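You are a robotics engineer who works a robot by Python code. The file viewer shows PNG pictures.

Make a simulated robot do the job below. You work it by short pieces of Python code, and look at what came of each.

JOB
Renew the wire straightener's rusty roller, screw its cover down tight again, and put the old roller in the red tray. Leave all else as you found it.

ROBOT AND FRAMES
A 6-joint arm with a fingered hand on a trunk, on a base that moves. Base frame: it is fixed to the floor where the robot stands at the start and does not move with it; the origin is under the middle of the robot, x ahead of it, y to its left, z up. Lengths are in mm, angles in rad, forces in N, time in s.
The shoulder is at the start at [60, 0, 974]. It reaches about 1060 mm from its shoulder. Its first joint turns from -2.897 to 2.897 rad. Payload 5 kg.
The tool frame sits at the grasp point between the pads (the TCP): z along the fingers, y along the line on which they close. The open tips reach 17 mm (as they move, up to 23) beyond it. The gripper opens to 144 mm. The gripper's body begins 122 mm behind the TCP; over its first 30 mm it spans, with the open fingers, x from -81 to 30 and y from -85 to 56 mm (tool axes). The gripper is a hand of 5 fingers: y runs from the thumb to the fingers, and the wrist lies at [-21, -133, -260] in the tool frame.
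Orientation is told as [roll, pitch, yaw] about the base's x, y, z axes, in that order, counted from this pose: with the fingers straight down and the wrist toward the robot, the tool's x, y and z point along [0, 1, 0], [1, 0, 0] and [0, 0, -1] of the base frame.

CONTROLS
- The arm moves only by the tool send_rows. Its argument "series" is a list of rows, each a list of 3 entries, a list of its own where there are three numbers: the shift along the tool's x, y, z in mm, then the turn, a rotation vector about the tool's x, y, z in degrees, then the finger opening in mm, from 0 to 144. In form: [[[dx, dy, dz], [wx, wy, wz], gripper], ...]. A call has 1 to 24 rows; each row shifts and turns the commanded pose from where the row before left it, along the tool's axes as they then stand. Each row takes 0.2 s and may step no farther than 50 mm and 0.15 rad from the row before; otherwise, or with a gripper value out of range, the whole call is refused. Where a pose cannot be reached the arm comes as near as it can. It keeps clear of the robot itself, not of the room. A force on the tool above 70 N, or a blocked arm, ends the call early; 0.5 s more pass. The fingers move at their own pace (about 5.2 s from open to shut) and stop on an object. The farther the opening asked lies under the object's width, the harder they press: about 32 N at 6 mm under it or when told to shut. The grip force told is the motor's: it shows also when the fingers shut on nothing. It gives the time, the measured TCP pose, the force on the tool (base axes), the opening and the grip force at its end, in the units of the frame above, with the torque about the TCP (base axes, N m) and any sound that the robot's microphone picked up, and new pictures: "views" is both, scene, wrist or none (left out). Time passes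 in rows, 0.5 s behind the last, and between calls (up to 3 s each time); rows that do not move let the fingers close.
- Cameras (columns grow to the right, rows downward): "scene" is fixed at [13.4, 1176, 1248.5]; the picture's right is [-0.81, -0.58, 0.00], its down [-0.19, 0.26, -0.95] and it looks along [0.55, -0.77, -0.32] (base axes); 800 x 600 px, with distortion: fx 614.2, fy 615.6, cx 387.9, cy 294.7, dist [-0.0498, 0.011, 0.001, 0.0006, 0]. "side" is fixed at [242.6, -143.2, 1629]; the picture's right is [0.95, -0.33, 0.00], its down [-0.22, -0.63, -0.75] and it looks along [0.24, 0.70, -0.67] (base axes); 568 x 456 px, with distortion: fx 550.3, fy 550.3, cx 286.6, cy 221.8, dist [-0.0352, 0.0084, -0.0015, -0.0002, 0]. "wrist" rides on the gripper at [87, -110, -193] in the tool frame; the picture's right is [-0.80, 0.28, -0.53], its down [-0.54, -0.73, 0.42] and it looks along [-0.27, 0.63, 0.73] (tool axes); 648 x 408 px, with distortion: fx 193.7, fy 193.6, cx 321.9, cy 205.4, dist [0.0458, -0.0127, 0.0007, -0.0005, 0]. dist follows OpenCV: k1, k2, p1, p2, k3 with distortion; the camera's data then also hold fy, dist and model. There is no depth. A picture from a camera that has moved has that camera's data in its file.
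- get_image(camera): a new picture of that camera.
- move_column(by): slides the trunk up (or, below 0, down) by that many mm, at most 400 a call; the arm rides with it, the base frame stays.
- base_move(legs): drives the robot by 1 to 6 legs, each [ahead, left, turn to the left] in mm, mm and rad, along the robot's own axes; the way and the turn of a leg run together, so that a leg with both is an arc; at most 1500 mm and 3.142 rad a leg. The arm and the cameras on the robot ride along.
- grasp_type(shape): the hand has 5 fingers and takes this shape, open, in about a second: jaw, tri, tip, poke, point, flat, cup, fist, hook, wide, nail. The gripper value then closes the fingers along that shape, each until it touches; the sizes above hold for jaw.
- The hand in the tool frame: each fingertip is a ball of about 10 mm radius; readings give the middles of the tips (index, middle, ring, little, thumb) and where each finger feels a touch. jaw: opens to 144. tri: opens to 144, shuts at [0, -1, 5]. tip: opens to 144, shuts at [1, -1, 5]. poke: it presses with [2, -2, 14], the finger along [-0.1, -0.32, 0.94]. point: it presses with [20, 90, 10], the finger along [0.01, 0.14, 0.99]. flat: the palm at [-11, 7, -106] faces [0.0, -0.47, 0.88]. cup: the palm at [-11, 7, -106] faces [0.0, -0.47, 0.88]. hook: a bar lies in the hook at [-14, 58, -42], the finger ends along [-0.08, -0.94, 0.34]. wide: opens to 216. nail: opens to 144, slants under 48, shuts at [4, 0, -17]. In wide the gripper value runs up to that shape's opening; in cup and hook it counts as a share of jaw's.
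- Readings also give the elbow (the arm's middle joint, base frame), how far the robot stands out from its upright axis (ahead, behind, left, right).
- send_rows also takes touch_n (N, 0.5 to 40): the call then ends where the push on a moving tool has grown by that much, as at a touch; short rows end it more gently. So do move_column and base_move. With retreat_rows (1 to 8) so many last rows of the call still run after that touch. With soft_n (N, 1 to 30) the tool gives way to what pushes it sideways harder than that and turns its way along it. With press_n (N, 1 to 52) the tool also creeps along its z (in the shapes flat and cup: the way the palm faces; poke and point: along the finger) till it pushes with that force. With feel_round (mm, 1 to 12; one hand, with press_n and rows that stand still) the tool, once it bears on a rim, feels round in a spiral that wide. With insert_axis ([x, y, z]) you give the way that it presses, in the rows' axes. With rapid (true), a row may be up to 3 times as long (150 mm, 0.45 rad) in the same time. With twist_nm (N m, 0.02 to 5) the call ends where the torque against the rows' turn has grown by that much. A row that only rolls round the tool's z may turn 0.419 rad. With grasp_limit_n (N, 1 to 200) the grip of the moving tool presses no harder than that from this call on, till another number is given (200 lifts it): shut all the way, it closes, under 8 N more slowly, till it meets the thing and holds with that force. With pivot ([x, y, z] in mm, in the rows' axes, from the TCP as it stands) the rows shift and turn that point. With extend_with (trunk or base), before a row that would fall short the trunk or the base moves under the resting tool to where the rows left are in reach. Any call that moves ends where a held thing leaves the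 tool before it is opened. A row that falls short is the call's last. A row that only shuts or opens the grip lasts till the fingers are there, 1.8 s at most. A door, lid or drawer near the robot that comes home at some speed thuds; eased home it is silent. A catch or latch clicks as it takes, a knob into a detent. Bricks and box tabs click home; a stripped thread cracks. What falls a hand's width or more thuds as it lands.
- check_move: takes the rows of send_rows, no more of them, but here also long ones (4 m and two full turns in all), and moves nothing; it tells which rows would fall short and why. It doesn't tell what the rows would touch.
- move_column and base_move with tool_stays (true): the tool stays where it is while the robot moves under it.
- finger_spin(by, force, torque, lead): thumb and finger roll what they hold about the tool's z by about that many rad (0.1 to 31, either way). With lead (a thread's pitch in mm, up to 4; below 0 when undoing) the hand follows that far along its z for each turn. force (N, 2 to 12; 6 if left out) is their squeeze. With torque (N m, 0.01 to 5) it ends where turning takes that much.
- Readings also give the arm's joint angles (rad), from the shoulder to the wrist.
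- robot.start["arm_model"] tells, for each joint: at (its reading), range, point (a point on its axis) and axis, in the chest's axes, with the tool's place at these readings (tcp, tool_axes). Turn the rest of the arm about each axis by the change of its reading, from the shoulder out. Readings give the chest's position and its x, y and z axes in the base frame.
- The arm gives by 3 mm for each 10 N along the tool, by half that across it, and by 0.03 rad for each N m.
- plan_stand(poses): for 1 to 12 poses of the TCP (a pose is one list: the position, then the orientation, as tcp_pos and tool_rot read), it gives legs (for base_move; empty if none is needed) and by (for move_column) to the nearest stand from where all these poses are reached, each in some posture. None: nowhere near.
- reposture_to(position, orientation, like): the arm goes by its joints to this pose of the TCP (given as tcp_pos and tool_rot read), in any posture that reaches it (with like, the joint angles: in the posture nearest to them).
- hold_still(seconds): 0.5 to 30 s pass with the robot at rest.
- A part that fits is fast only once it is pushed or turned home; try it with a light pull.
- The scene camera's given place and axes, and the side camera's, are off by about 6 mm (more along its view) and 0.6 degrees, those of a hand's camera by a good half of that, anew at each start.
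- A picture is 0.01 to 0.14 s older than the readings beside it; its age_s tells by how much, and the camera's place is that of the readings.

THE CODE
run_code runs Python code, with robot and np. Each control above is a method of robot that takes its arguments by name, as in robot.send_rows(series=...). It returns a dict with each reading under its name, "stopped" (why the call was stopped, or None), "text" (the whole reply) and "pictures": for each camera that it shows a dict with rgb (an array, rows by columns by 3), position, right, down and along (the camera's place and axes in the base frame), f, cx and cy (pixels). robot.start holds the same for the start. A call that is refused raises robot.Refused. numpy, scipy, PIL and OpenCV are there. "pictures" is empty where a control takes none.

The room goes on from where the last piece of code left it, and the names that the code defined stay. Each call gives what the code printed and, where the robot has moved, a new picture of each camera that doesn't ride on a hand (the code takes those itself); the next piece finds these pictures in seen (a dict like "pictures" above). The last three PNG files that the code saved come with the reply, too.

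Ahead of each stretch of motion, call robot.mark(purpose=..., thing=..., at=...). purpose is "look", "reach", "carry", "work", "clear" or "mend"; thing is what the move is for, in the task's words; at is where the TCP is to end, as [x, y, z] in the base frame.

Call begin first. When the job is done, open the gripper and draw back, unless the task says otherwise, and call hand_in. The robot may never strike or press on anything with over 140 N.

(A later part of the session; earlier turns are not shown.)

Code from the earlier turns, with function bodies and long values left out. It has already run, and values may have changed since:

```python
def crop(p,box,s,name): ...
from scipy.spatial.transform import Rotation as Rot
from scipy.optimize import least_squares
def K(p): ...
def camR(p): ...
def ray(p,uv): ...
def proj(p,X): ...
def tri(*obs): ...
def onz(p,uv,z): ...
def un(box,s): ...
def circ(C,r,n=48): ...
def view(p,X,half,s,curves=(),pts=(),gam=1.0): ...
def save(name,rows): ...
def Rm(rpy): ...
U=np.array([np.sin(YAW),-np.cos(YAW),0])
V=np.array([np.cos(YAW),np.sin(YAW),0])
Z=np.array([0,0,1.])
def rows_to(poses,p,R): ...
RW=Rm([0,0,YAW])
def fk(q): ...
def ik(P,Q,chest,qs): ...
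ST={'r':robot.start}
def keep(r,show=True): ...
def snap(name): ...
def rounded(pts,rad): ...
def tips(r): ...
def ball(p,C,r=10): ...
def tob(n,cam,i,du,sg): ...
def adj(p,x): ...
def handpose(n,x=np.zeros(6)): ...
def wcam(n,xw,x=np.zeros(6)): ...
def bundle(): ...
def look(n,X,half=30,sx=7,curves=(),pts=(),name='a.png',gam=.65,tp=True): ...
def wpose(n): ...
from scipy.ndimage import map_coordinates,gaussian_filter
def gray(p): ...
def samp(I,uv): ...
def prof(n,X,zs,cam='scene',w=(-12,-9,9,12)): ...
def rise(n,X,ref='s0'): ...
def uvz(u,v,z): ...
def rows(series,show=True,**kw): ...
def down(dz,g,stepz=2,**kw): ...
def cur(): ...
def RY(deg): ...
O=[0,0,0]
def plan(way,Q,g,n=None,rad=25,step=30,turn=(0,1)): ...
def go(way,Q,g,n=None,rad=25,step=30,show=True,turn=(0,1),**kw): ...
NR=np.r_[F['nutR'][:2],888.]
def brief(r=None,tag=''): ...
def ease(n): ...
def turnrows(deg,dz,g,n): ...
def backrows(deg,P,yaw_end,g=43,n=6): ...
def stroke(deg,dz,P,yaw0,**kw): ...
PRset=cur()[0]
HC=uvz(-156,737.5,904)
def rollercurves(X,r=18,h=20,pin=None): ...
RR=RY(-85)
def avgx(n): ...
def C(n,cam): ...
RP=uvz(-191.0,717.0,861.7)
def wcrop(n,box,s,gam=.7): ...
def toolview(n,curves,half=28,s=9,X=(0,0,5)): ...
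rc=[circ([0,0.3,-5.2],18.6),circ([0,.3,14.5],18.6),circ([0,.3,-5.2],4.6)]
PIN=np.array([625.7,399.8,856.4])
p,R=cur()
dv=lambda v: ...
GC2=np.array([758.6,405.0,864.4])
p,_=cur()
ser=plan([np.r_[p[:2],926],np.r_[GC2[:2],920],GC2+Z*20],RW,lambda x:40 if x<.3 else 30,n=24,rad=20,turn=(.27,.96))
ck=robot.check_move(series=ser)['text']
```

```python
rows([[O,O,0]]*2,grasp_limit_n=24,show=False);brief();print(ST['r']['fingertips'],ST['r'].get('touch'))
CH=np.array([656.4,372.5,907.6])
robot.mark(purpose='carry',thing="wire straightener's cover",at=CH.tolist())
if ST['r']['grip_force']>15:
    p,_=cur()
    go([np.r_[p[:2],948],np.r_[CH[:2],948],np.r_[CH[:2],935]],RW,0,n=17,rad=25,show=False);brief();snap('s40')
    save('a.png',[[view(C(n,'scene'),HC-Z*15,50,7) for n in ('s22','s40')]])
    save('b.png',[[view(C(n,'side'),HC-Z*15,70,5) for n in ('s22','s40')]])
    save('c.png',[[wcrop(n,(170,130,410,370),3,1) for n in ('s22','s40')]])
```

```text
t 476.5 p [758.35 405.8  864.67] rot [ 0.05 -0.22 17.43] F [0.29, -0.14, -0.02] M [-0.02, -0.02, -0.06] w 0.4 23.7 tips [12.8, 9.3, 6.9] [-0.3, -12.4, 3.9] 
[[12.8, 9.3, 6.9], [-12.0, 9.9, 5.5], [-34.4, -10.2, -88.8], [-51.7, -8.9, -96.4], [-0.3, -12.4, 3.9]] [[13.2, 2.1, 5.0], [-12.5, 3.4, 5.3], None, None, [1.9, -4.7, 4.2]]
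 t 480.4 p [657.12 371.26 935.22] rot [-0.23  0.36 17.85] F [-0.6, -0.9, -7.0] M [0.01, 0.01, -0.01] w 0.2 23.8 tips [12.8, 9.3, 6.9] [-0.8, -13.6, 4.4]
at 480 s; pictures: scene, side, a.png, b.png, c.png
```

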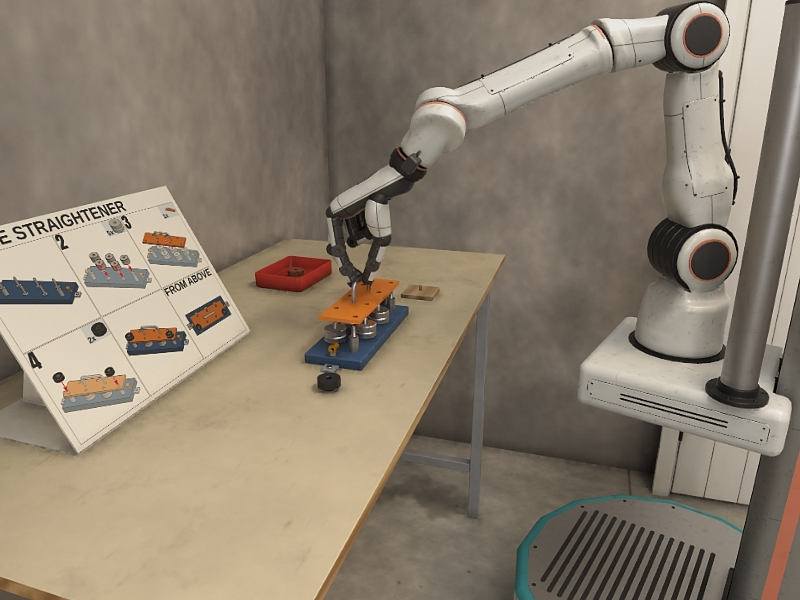

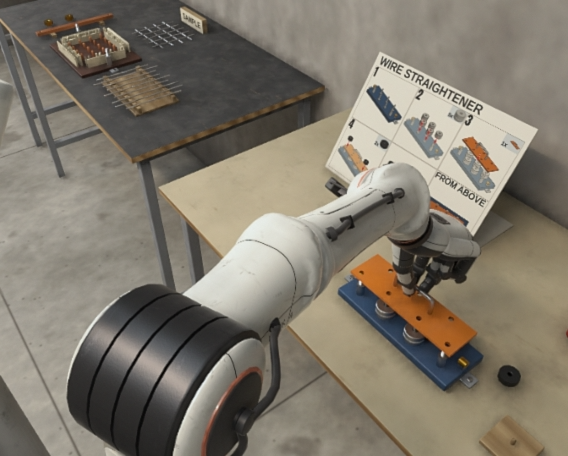

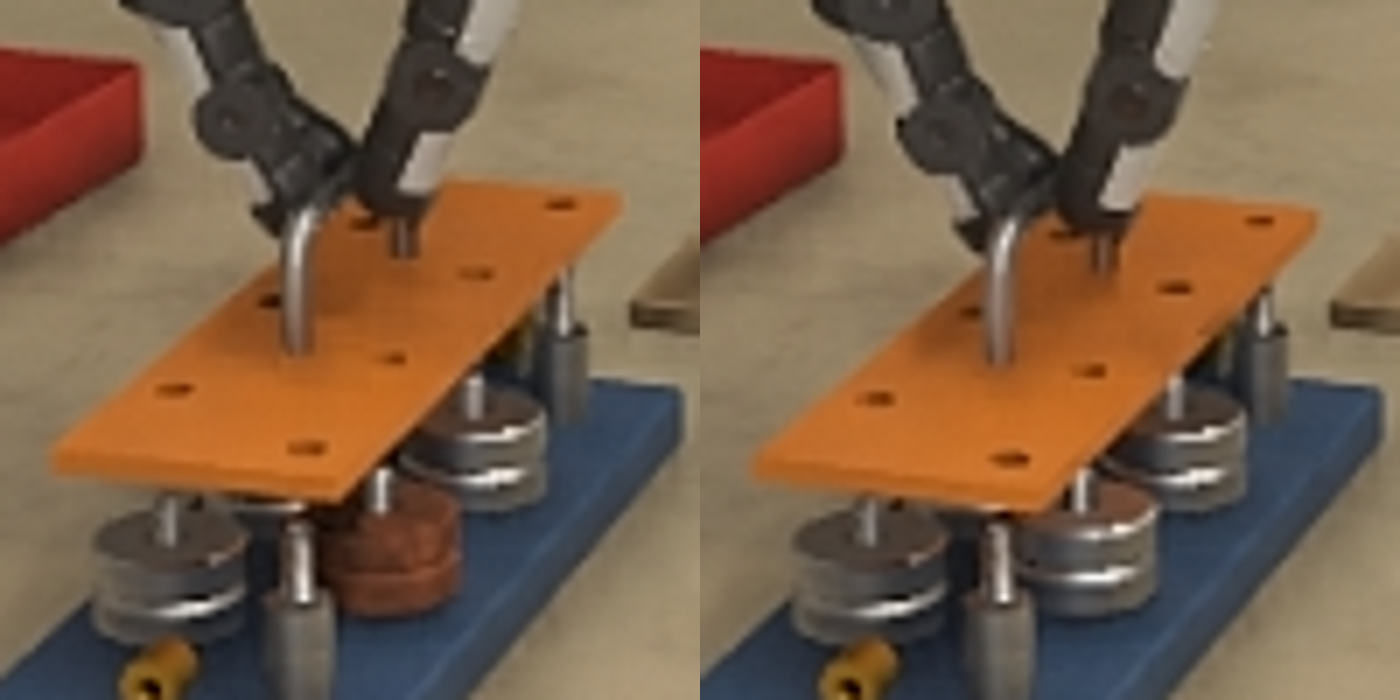

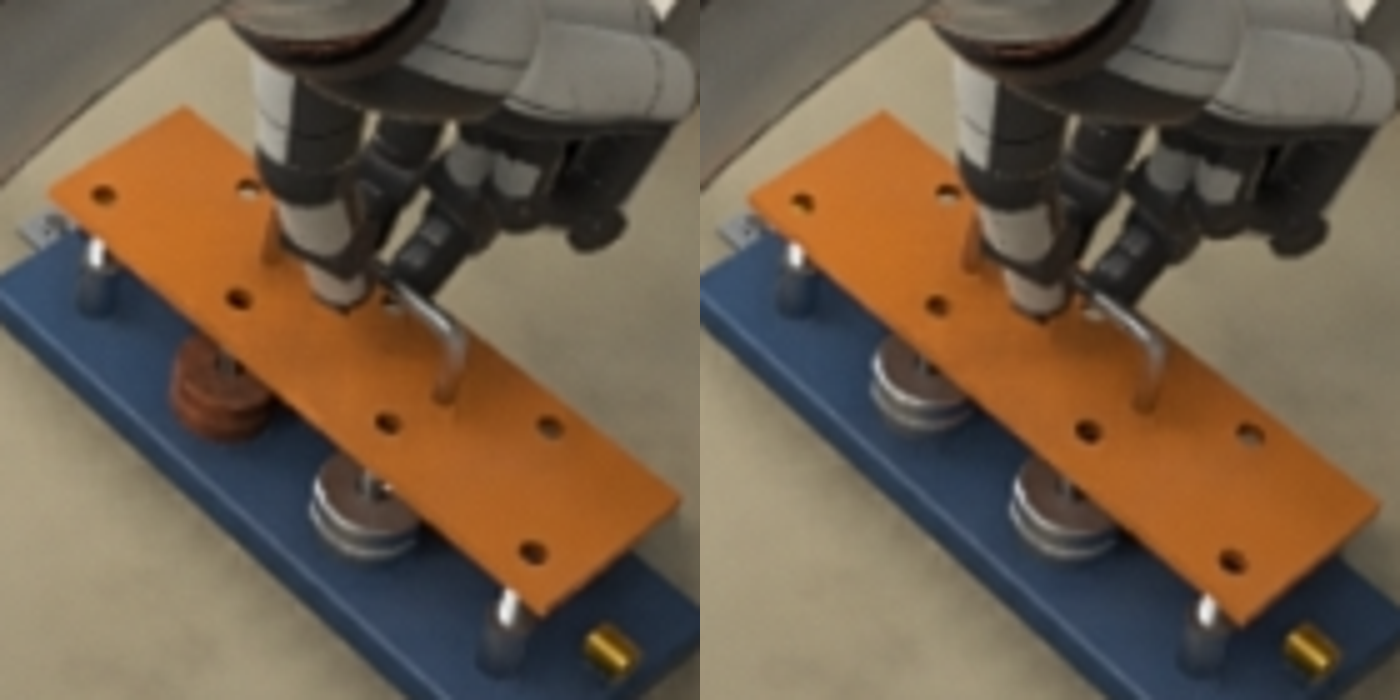

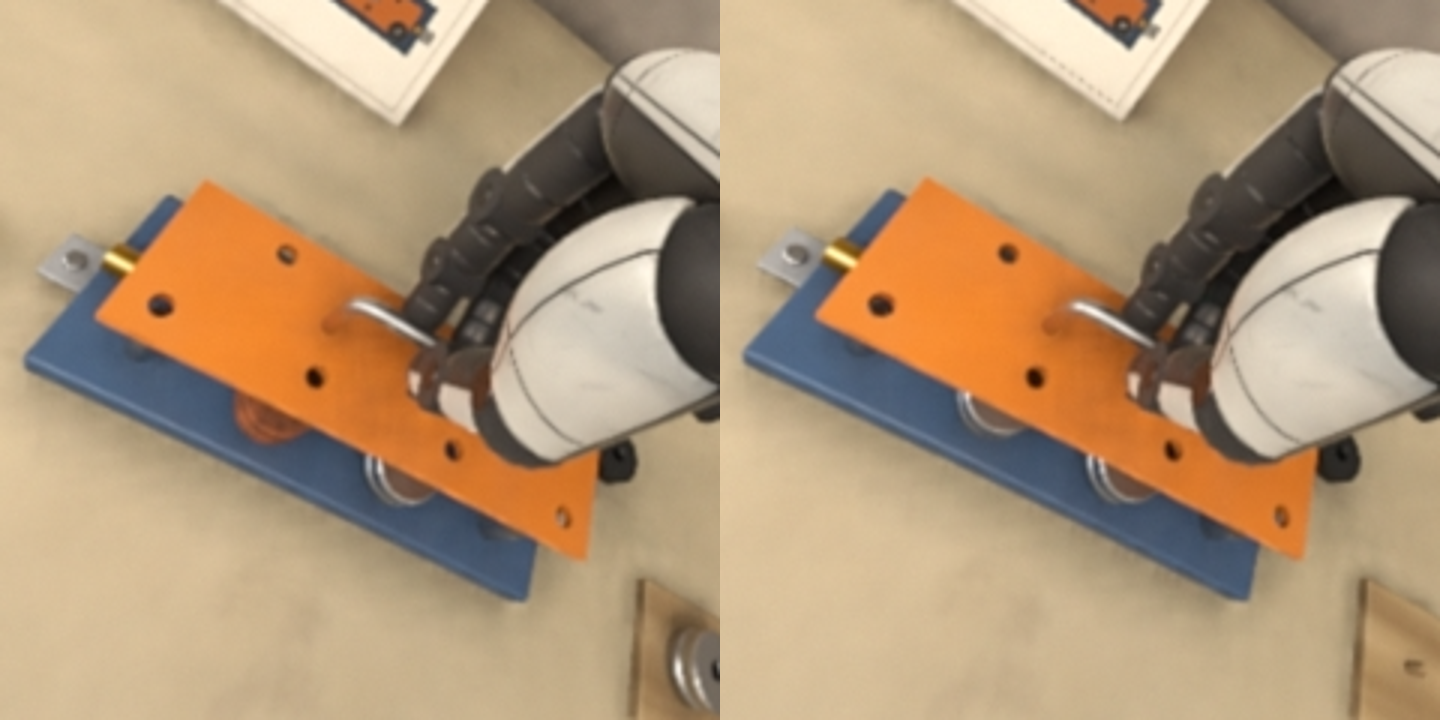

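```python
def unv(p,X,half,s):
    u=proj(p,X);return un((int(round(u[0]))-half,int(round(u[1]))-half),s)
cs,cd=C('s40','scene'),C('s40','side')
ua=unv(cs,HC-Z*15,50,7);ub=unv(cd,HC-Z*15,70,5)
def UV(X): return np.array([X@U,X@V,X[2]])
for k,(x,y) in {'L40':((311,459),(102,202)),'R40':((560,220),(532,561)),'b1':((176,399),(247,195)),'f1':((391,371),(236,305)),'f2':((476,288),(388,431)),'L22':((308,447),(104,194)),'R22':((561,204),(534,552))}.items():
    X,e=tri((cs,ua(*x)),(cd,ub(*y)));print(k,UV(X),e)
def orange(p):
    I=p['rgb'].astype(float);return (I[...,0]-I[...,2])-(I[...,1]-I[...,2])*1.2
def coverfit(n,x0,dims=None,cams=('scene','side')):
    free=dims is None; x=np.r_[x0,(116.3,35.6,6) if free else dims].astype(float)
    def corners(x):
        M=Rot.from_rotvec(np.radians(x[3])*U+np.radians(x[4])*V+np.radians(x[5])*Z).as_matrix()
        return {(i,j,k):uvz(*x[:3])+M@(i*x[6]*U+j*x[7]*V-k*x[8]*Z) for i in(-1,1) for j in(-1,1) for k in(0,1)}
    E={'scene':[((-1,1,0),(1,1,0)),((1,1,0),(1,-1,0)),((1,-1,1),(-1,-1,1)),((-1,-1,1),(-1,1,1)),((-1,1,1),(-1,1,0)),((1,-1,0),(1,-1,1))],
       'side':[((-1,1,0),(1,1,0)),((1,1,1),(1,-1,1)),((1,-1,1),(-1,-1,1)),((-1,-1,0),(-1,1,0))]}
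    for it in range(4):
        cn=corners(x);ms=[]
        for cam in cams:
            p=C(n,cam);I=orange(p);ctr=proj(p,uvz(*x[:3]))
            for A,B in E[cam]:
                pa,pb=proj(p,cn[A]),proj(p,cn[B]);L=np.linalg.norm(pb-pa);nn=np.array([(pb-pa)[1],-(pb-pa)[0]])/L
                if nn@((pa+pb)/2-ctr)<0: nn=-nn
                for t in (np.arange(2,L-2,1.)/L if L>8 else [.4,.6]):
                    q=proj(p,cn[A]+(cn[B]-cn[A])*t);ss=np.arange(-3.5,3.6,.25);pr=map_coordinates(I,[q[1]+ss*nn[1],q[0]+ss*nn[0]],order=1)
                    hi,lo=pr[2:7].mean(),pr[-5:].mean()
                    if hi<35 or lo>22: continue
                    th=(hi+lo)/2;i=np.where(pr>th)[0].max()
                    if i>=len(ss)-1: continue
                    ms.append((p,A,B,t,nn,nn@q+ss[i]+.25*(pr[i]-th)/(pr[i]-pr[i+1])))
        def f(y):
            z=np.r_[y,x[len(y):]];cn=corners(z)
            return np.array([nn@proj(p,cn[A]+(cn[B]-cn[A])*t)-m for p,A,B,t,nn,m in ms])
        s=least_squares(f,x[:8] if free else x[:6],loss='soft_l1',f_scale=.3,max_nfev=8);x[:len(s.x)]=s.x
    return x,len(ms),np.std(s.fun)
ref=coverfit('s0',[-156.3,735,869.3,0,0,0]);print('s0',*ref);DIM=ref[0][6:]
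for n,z in (('s20',869.3),('s21',869.3),('s22',899.5),('s40',896)): print(n,*coverfit(n,[-156.3,735,z,0,0,0],DIM))
```

```text
L40 [-255.51  709.59  898.71] [0.08 0.08]
R40 [-55.31 714.71 895.85] [0.17 0.17]
b1 [-226.57  755.22  898.17] [0.34 0.34]
f1 [-190.8   713.92  898.  ] [0.11 0.11]
f2 [-120.24  716.34  896.66] [0.03 0.03]
L22 [-255.89  710.32  901.87] [0.18 0.18]
R22 [-55.53 714.43 900.57] [0.28 0.28]
s0 [-156.3   735.71  870.      0.36   -0.19    0.23  116.1    35.34    6.  ] 355 0.2830521433805097
s20 [-156.32  735.01  869.87   -1.09   -0.12    0.34  116.1    35.34    6.  ] 373 0.2047761578865517
s21 [-156.29  734.96  869.92   -1.14   -0.14    0.31  116.1    35.34    6.  ] 378 0.1971259798805462
s22 [-156.25  734.34  900.73   -0.44    0.25    1.18  116.1    35.34    6.  ] 408 0.1620418321063481
s40 [-155.72  734.52  897.3     0.32    0.77    1.45  116.1    35.34    6.  ] 421 0.17181211171651187
at 480 s; pictures: none, as the robot has not moved
```

```python
REF=np.array([-156.3,735.0,869.9,-.6,-.14,.31])
def covM(x): return Rot.from_rotvec(np.radians(x[3])*U+np.radians(x[4])*V+np.radians(x[5])*Z).as_matrix()
def covtarget(x,z):
    p,R=cur();D=covM(REF)@covM(x).T
    return uvz(REF[0],REF[1],z)+D@(p-uvz(*x[:3])),D@R
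x=coverfit('s40',[-156.3,735,897,0,0,1],DIM)[0]
P,Q=covtarget(x,892.3);print(P)
go([P],Q,0,n=3,show=False);brief();snap('s41')
x=coverfit('s41',[-156.3,735,892,0,0,.3],DIM);print(*x)
save('a.png',[[view(C('s41','scene'),HC-Z*15,50,7),view(C('s41','side'),HC-Z*15,70,5)]])
```

```text
[657.83 372.64 930.15]
 t 481.3 p [658.24 373.   929.99] rot [-1.04  1.17 16.58] F [0.1, -1.0, -7.9] M [0.03, 0.0, 0.02] w 0.2 24.2 tips [12.8, 9.3, 6.9] [-0.8, -13.6, 4.4] 
[-156.55  735.16  892.42   -0.28    0.02    0.02  116.1    35.34    6.  ] 423 0.19628288880392045
at 481 s; pictures: scene, side, a.png
```

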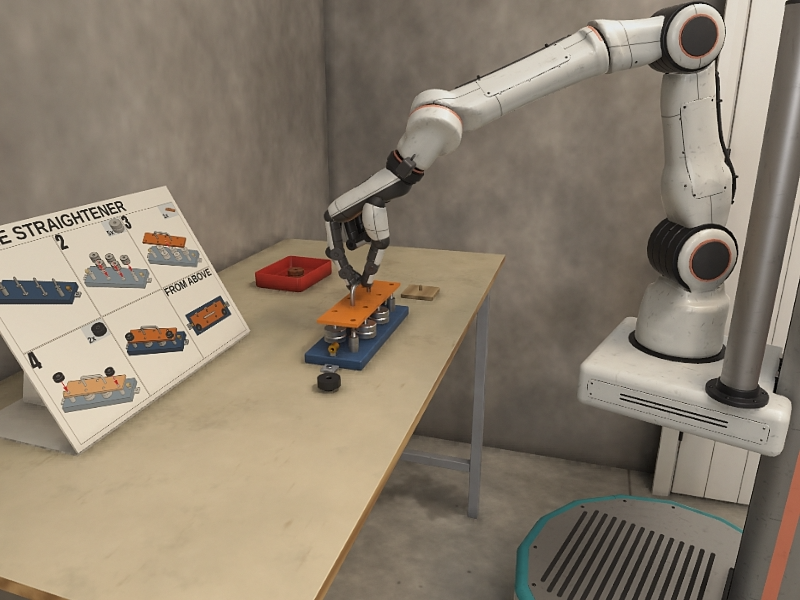

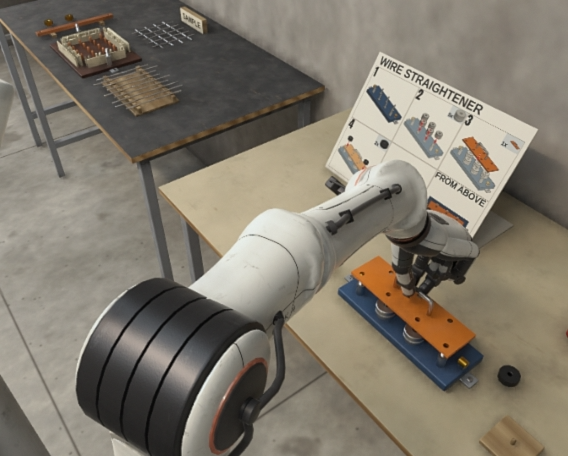

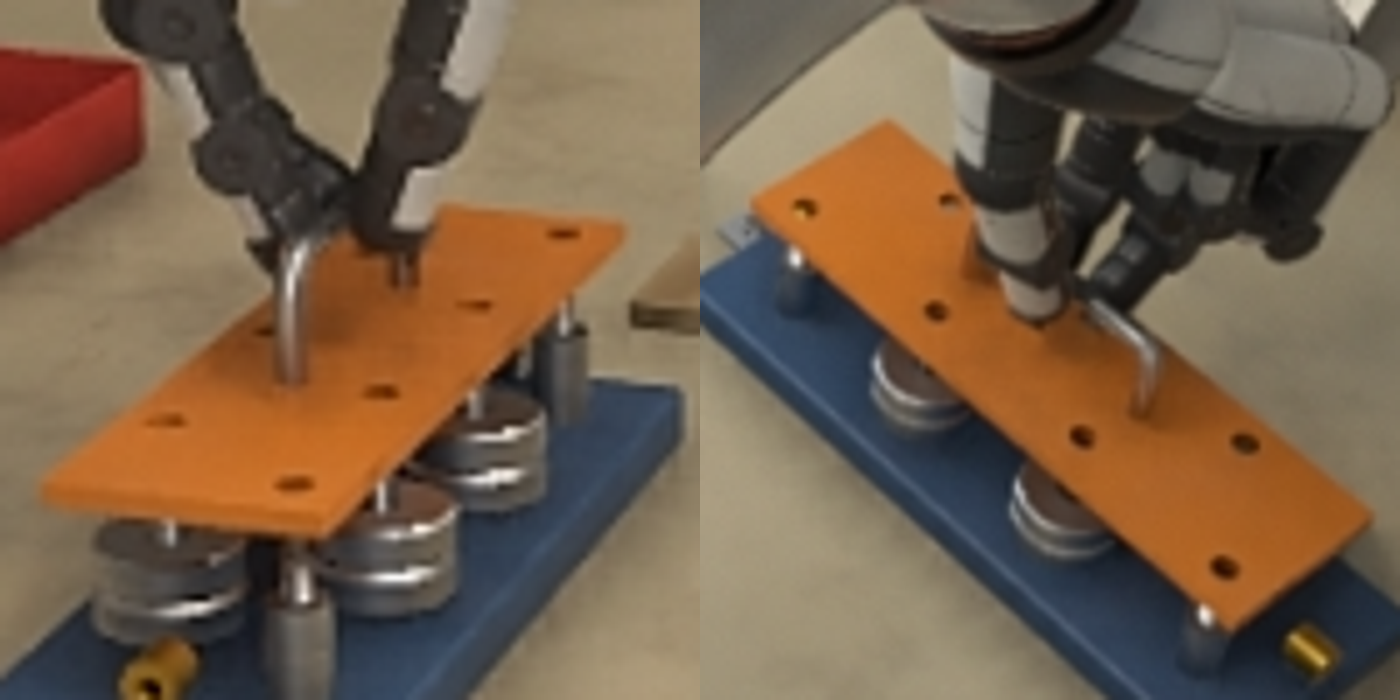

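```python
p,R=cur();dv=lambda v:(R.T@np.array(v,float)).tolist()
rows([[dv(.2*U-.1*V-1.0*Z),dv([0,0,.22]),0]]+[[dv([0,0,-1.5]),O,0]]*18,touch_n=6,show=False);brief();snap('s42')
x=coverfit('s42',[-156.3,735,cur()[0][2]-37.6,0,0,.3],DIM);print(*x)
save('a.png',[[view(C(n,'scene'),HC-Z*35,50,7),view(C(n,'side'),HC-Z*35,70,5)] for n in ('s42','s21')])
```

```text
t 485.6 p [657.12 372.27 908.84] rot [-1.02  1.01 16.64] F [3.1, 0.7, -4.7] M [0.01, -0.04, 0.04] w 0.2 24.4 tips [12.8, 9.3, 6.9] [0.0, -12.7, 3.9] stopped in row 19: the force on the tool changed by as much as was asked; the commanded pose now lies on the row's line, as far along as the tool got
[-155.95  734.99  870.09   -0.16   -0.12    0.28  116.1    35.34    6.  ] 407 0.18564992187174675
at 486 s; pictures: scene, side, a.png
```

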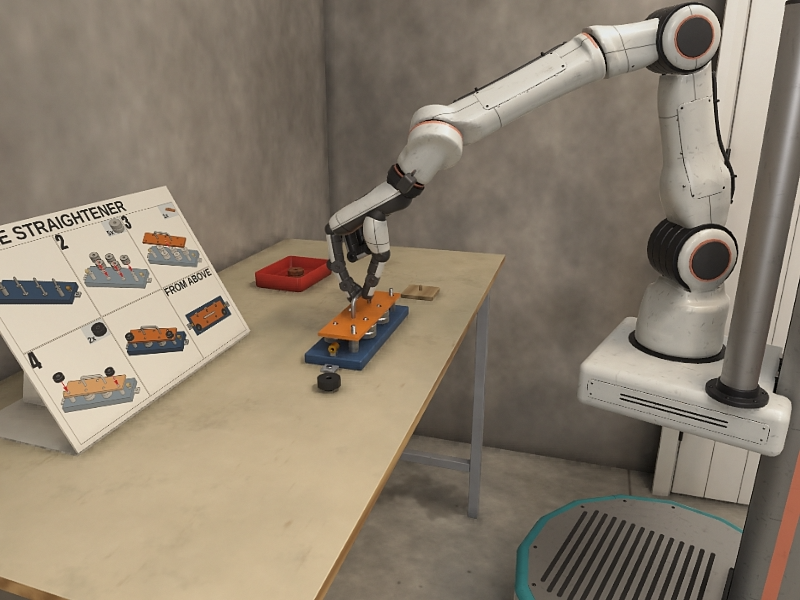

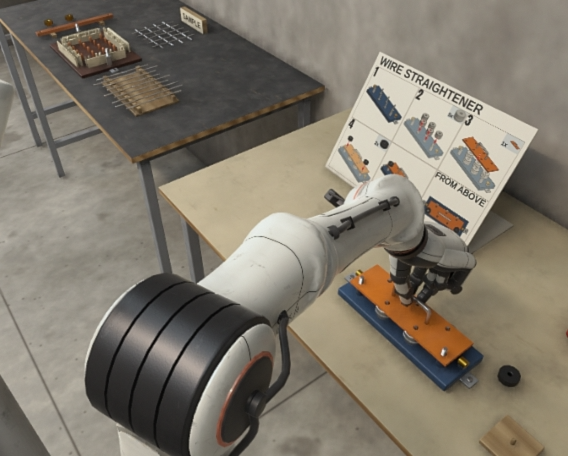

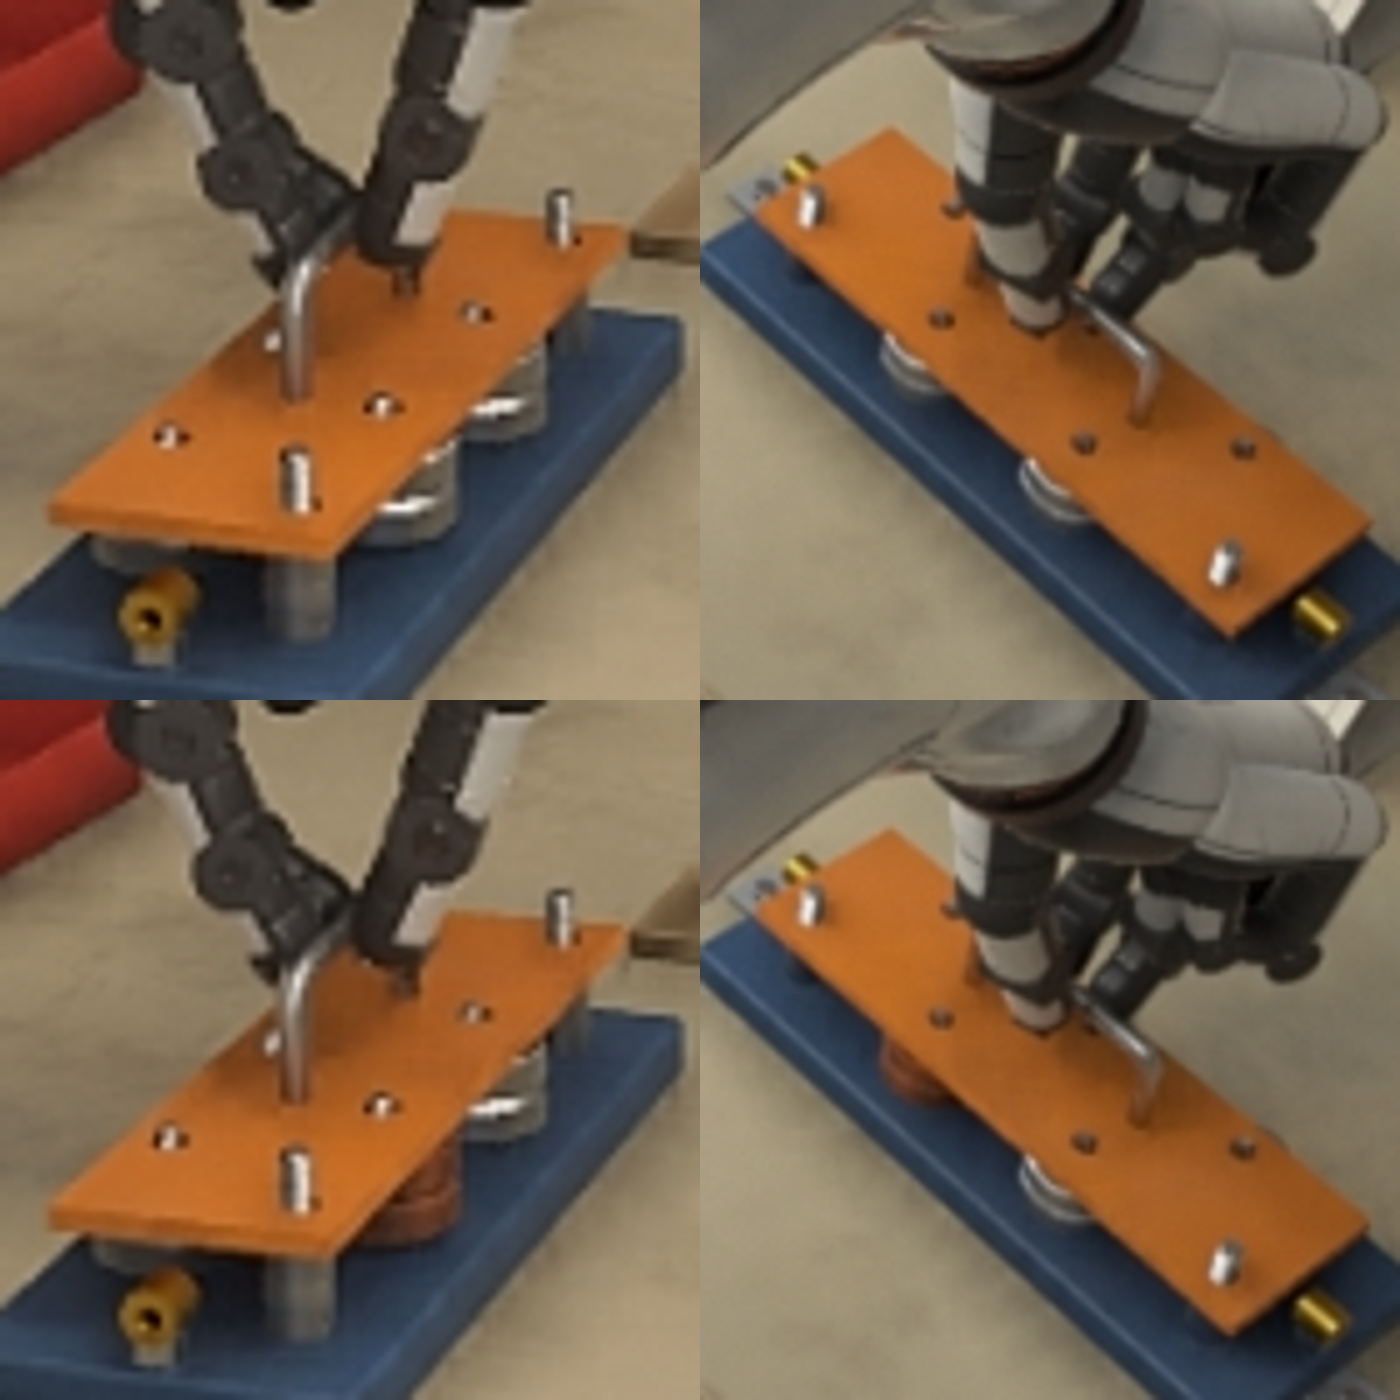

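```python
p,_=cur()
robot.mark(purpose='clear',thing="wire straightener's cover",at=p.tolist())
rows([[O,O,24]],show=False);brief()
R28=RY(28);G=PRset+[0,0.1,-.6]-R28[:,1]*.5
robot.mark(purpose='reach',thing="wire straightener's right cover nut",at=G.tolist())
p,_=cur()
go([np.r_[p[:2],942],np.r_[G[:2],936],G+Z*26],R28,42,n=17,rad=22,turn=(.2,.9),show=False);brief();snap('s43')
print(*coverfit('s43',REF,DIM,cams=('scene','side')))
look('s43',PRset,25,10,[circ(PRset,17),circ(PRset,4)])
```

```text
t 487.4 p [656.37 372.36 907.44] rot [-1.03  1.05 16.62] F [1.09, -0.06, -0.96] M [-0.04, 0.01, 0.0] w 23.7 0.1 tips [12.6, 21.9, 5.5] [0.1, -24.2, 3.9] 
 t 491.3 p [763.07 212.18 862.36] rot [-0.06 -0.15 28.18] F [0.1, -0.5, 0.1] M [0.01, -0.01, 0.03] w 39.6 0.1 tips [13.2, 31.1, 6.7] [-0.2, -32.1, 3.8] 
[-155.91  735.12  869.99   -1.34   -0.2     0.22  116.1    35.34    6.  ] 249 0.25359983596799923
at 491 s; pictures: scene, side, a.png
```

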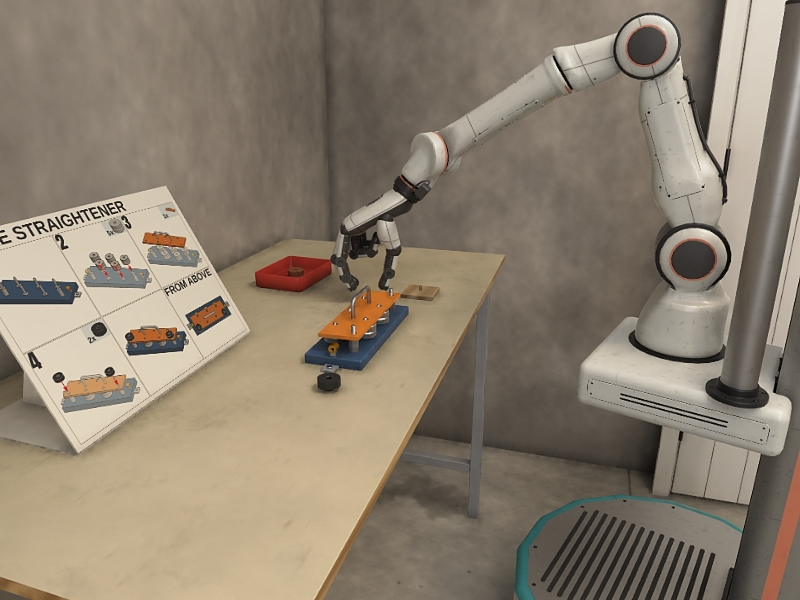

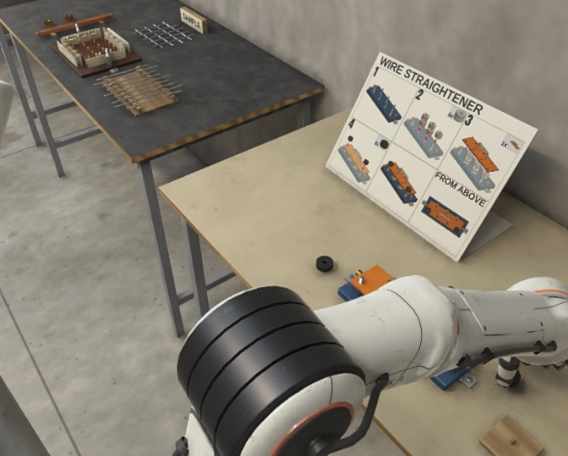

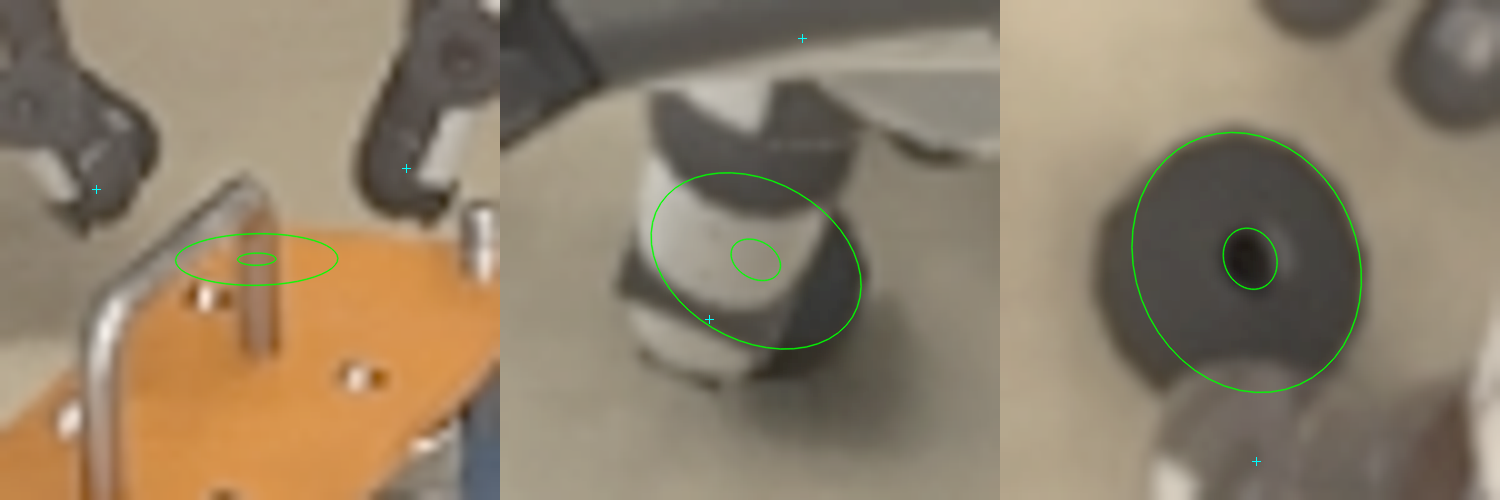

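```python
go([G],R28,40,n=5,touch_n=4,show=False);brief()
SR=np.array([663.7,269.2,888.0])
if not ST['r']['stopped']:
    rows([[O,O,18]]*2,grasp_limit_n=10,show=False);brief();print(ST['r']['fingertips'],ST['r'].get('touch'));snap('s44')
    if ST['r']['grip_force']>7 and ST['r']['grip_width']>23:
        H=SR-R28[:,1]*.4
        robot.mark(purpose='carry',thing="wire straightener's right cover nut",at=(H+Z*5).tolist())
        p,_=cur()
        go([np.r_[p[:2],925],np.r_[H[:2],925],np.r_[H[:2],908]],R28,18,n=15,rad=18,show=False);brief();snap('s45')
        nc=[circ([0,0.4,-.6],17),circ([0,.4,12.4],17),circ([0,.4,-.6],4.3)]
        save('a.png',[[toolview(n,nc) for n in ('s15','s44','s45')]])
        look('s45',SR+Z*5,25,10,[circ(SR+Z*20.5,17),circ(SR+Z*7.5,17),circ(SR-Z*4,4),circ(SR-Z*18,4)],name='b.png')
```

```text
t 493.6 p [763.14 212.26 838.6 ] rot [-0.07 -0.07 28.18] F [-0.9, -1.6, 1.5] M [-0.06, 0.08, 0.0] w 40.0 0.0 tips [11.9, 29.9, 6.1] [-0.2, -32.1, 3.8] 
 t 494.9 p [763.4  211.88 838.76] rot [-0.08  0.23 28.18] F [-0.43, -0.38, 2.17] M [-0.04, 0.06, -0.03] w 29.8 10.1 tips [12.3, 24.0, 5.0] [0.2, -24.7, 3.3] 
[[12.3, 24.0, 5.0], [-13.1, 23.4, 5.2], [-34.6, -10.4, -88.2], [-51.7, -8.1, -95.9], [0.2, -24.7, 3.3]] [[7.6, 16.7, 4.3], [-10.5, 16.7, 4.4], None, None, [1.6, -19.2, 7.3]]
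 t 498.5 p [663.45 270.66 907.52] rot [ 0.37  0.04 28.03] F [0.0, 0.5, 0.1] M [0.0, 0.02, 0.01] w 29.0 10.2 tips [13.3, 24.3, 5.3] [-0.6, -25.3, 4.5]
at 498 s; pictures: scene, side, a.png, b.png
```

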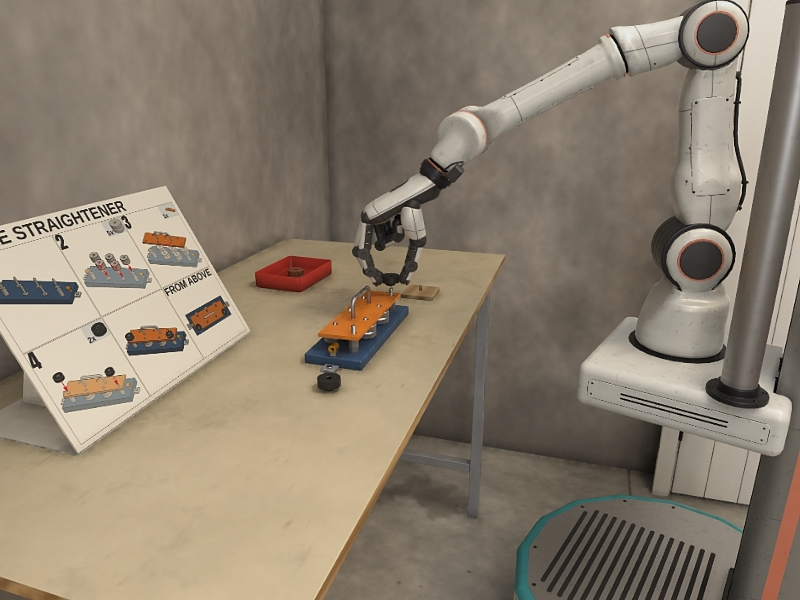

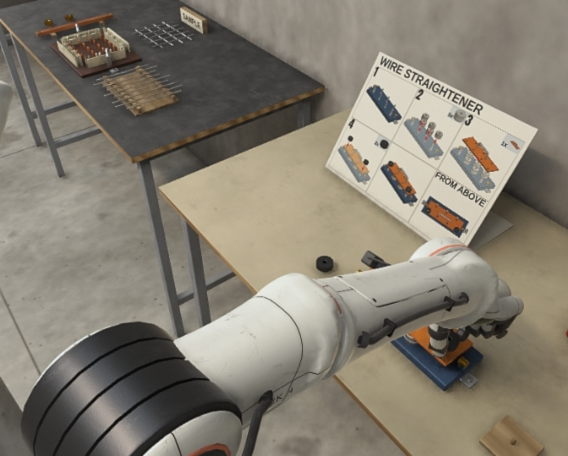

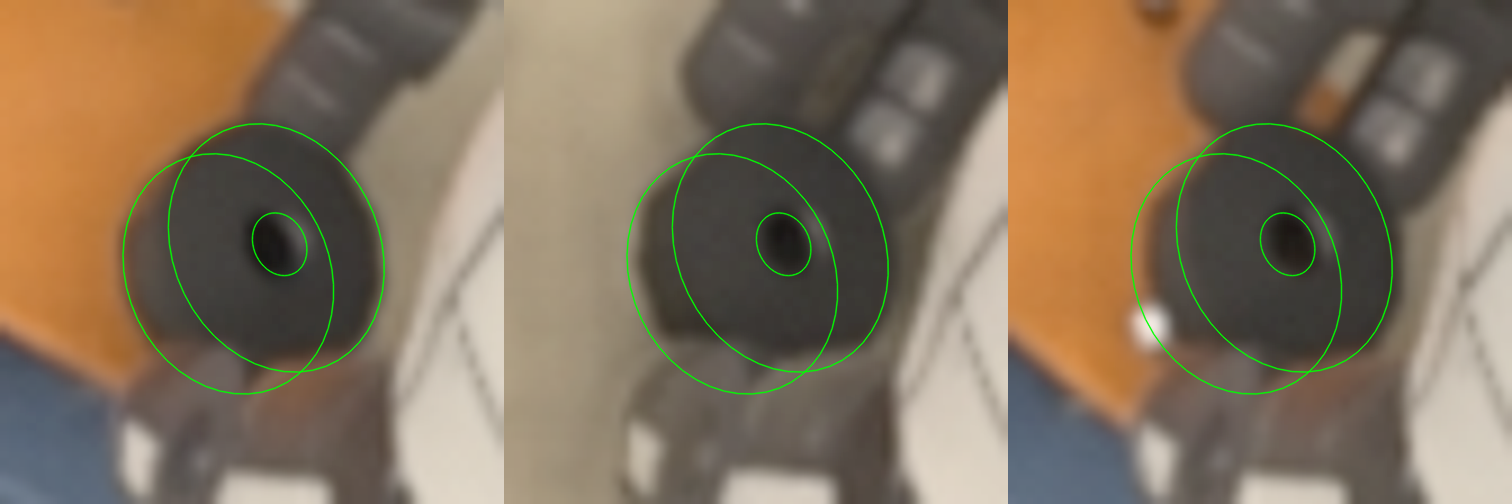

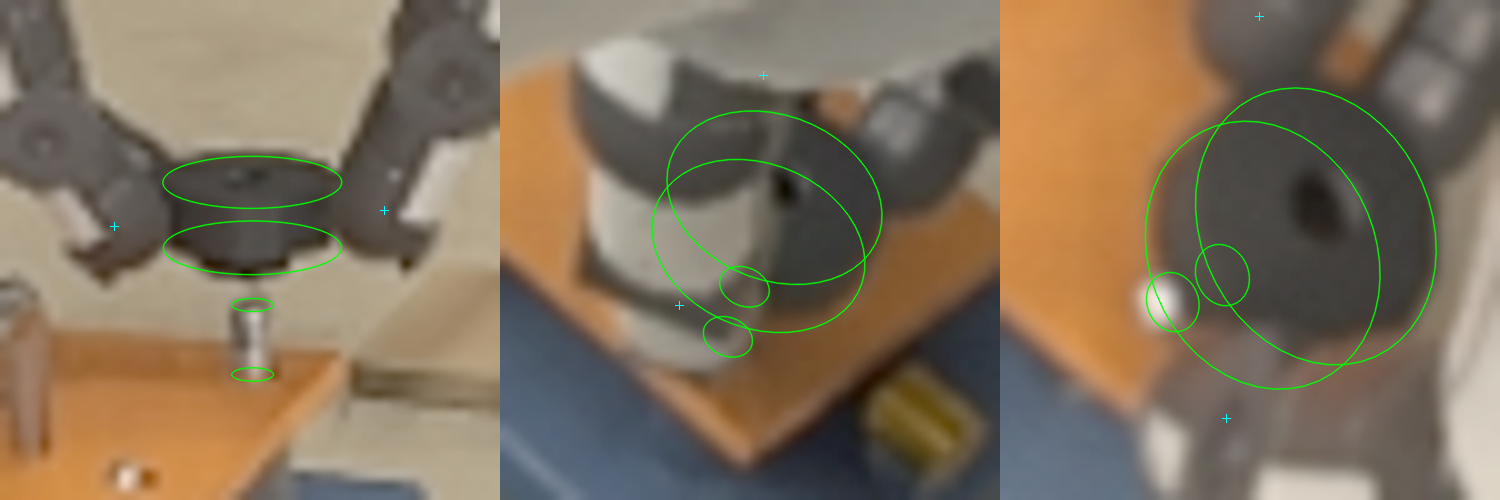

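```python
p,R=cur();dv=lambda v:(R.T@np.array(v,float)).tolist()
rows([[dv([.1,-.5,-2]),O,18]]+[[dv([0,0,-1.5]),O,18]]*13,touch_n=3,show=False);brief();snap('s46')
print(rise('s46',NR))
save('a.png',[[view(C(n,'scene'),SR,25,10,[circ(SR+Z*5.3,17)],gam=.6) for n in ('s14','s46')]+[toolview('s46',nc,25,10)]])
```

```text
t 501.4 p [662.36 269.82 890.39] rot [ 0.38 -0.03 28.  ] F [1.1, -1.2, 0.3] M [0.01, 0.02, -0.02] w 29.0 9.8 tips [12.7, 24.3, 5.8] [-0.7, -24.8, 4.0] stopped in row 12: the force on the tool changed by as much as was asked; the commanded pose now lies on the row's line, as far along as the tool got
4.520792714530671
at 501 s; pictures: scene, side, a.png
```

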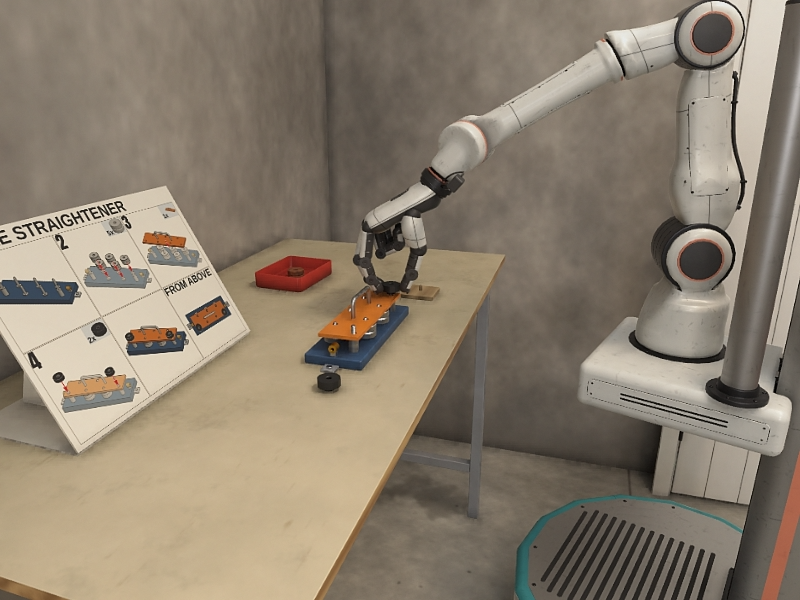

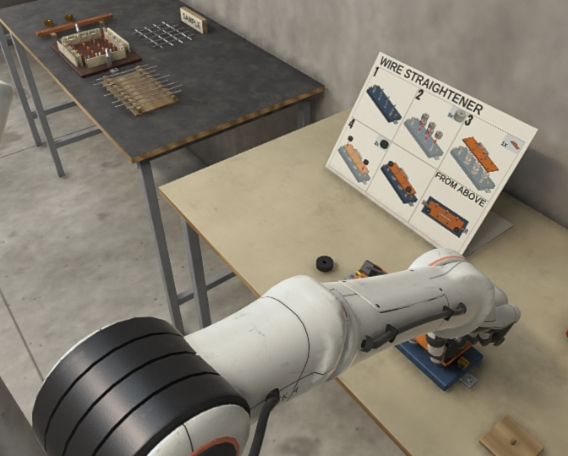

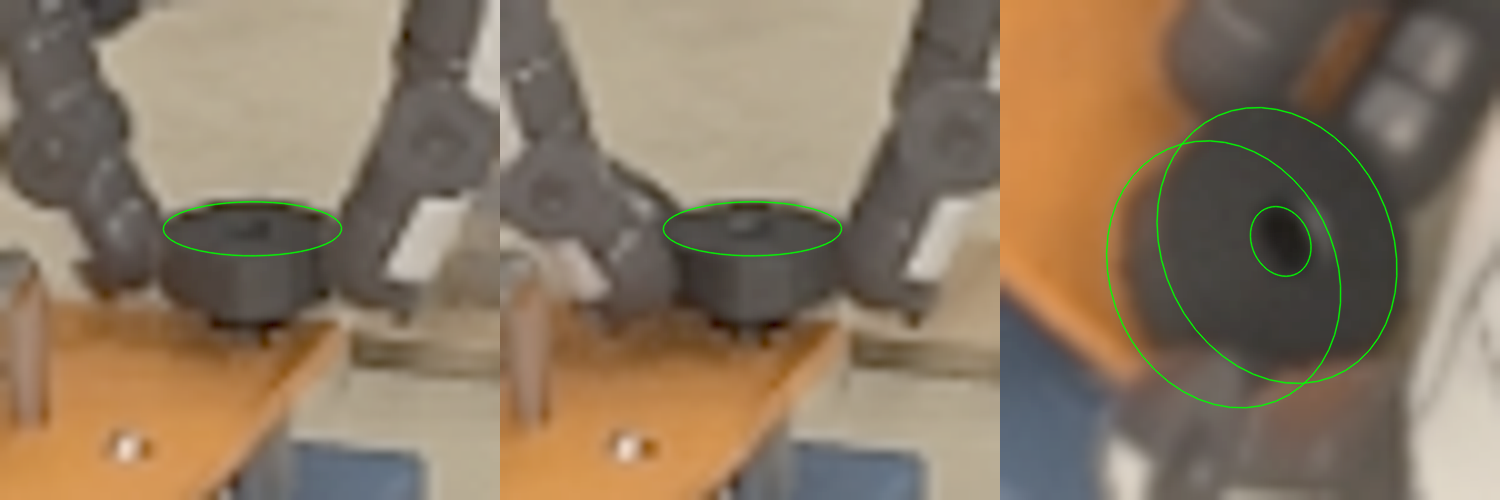

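```python
robot.mark(purpose='work',thing="wire straightener's right cover nut",at=[663.4,269.2,889])
def tstroke(P,yaw0,dz,deg=90,op=39,**kw):
    r=rows([[O,O,op]]+backrows(-deg,P,yaw0,g=op),show=False)
    if r['stopped']: brief(tag='back'); return r
    return rows([[O,O,18]]+turnrows(deg,dz,18,7),show=False,**kw)
r=rows(turnrows(90,.7,18,9),show=False,twist_nm=.3);nT=1;brief(tag=nT);snap('t')
while nT<4 and not r['stopped'] and np.linalg.norm(r['contact_force'])<7:
    rows([[O,O,39]]+backrows(-90,[663.4,269.3],28,g=39),show=False);snap('u');print('rise',rise('u',NR),ST['r']['contact_force'])
    r=rows([[O,O,18]]+turnrows(90,.31,18,7),show=False,twist_nm=.3);nT+=1;brief(tag=nT);snap('t')
save('a.png',[[view(C(n,'scene'),SR,25,10,[circ(SR+Z*5.3,17)],gam=.6) for n in ('u','t')]+[toolview('t',nc,25,10)]])
```

```text
1 t 503.5 p [663.76 270.36 890.53] rot [  0.36   0.33 -62.35] F [3.0, 3.0, -1.1] M [0.0, -0.01, 0.04] w 28.9 10.0 tips [12.7, 24.3, 5.8] [-0.7, -24.8, 4.0] 
rise 4.292887765593946 [0.5, -0.3, 0.2]
2 t 509.5 p [663.83 270.24 890.39] rot [  0.1    0.03 -62.65] F [4.2, 2.1, -0.1] M [-0.06, -0.05, 0.02] w 26.1 10.2 tips [12.7, 23.3, 6.6] [1.7, -26.1, 3.8] 
rise 4.201324501456838 [1.4, -0.4, -0.2]
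3 t 516.2 p [663.42 269.35 890.54] rot [  0.3    0.14 -62.48] F [2.4, 2.9, 0.3] M [-0.02, -0.03, 0.04] w 26.6 10.2 tips [13.9, 22.5, 4.9] [0.2, -24.9, 4.7] 
rise 4.130396492249247 [-0.5, -0.8, -0.7]
4 t 521.9 p [663.73 270.07 890.11] rot [  0.5    0.23 -62.34] F [0.6, 4.0, -0.1] M [0.07, 0.05, 0.03] w 30.1 9.7 tips [12.2, 23.2, 5.2] [-0.1, -25.5, 4.4]
at 522 s; pictures: scene, side, a.png
```

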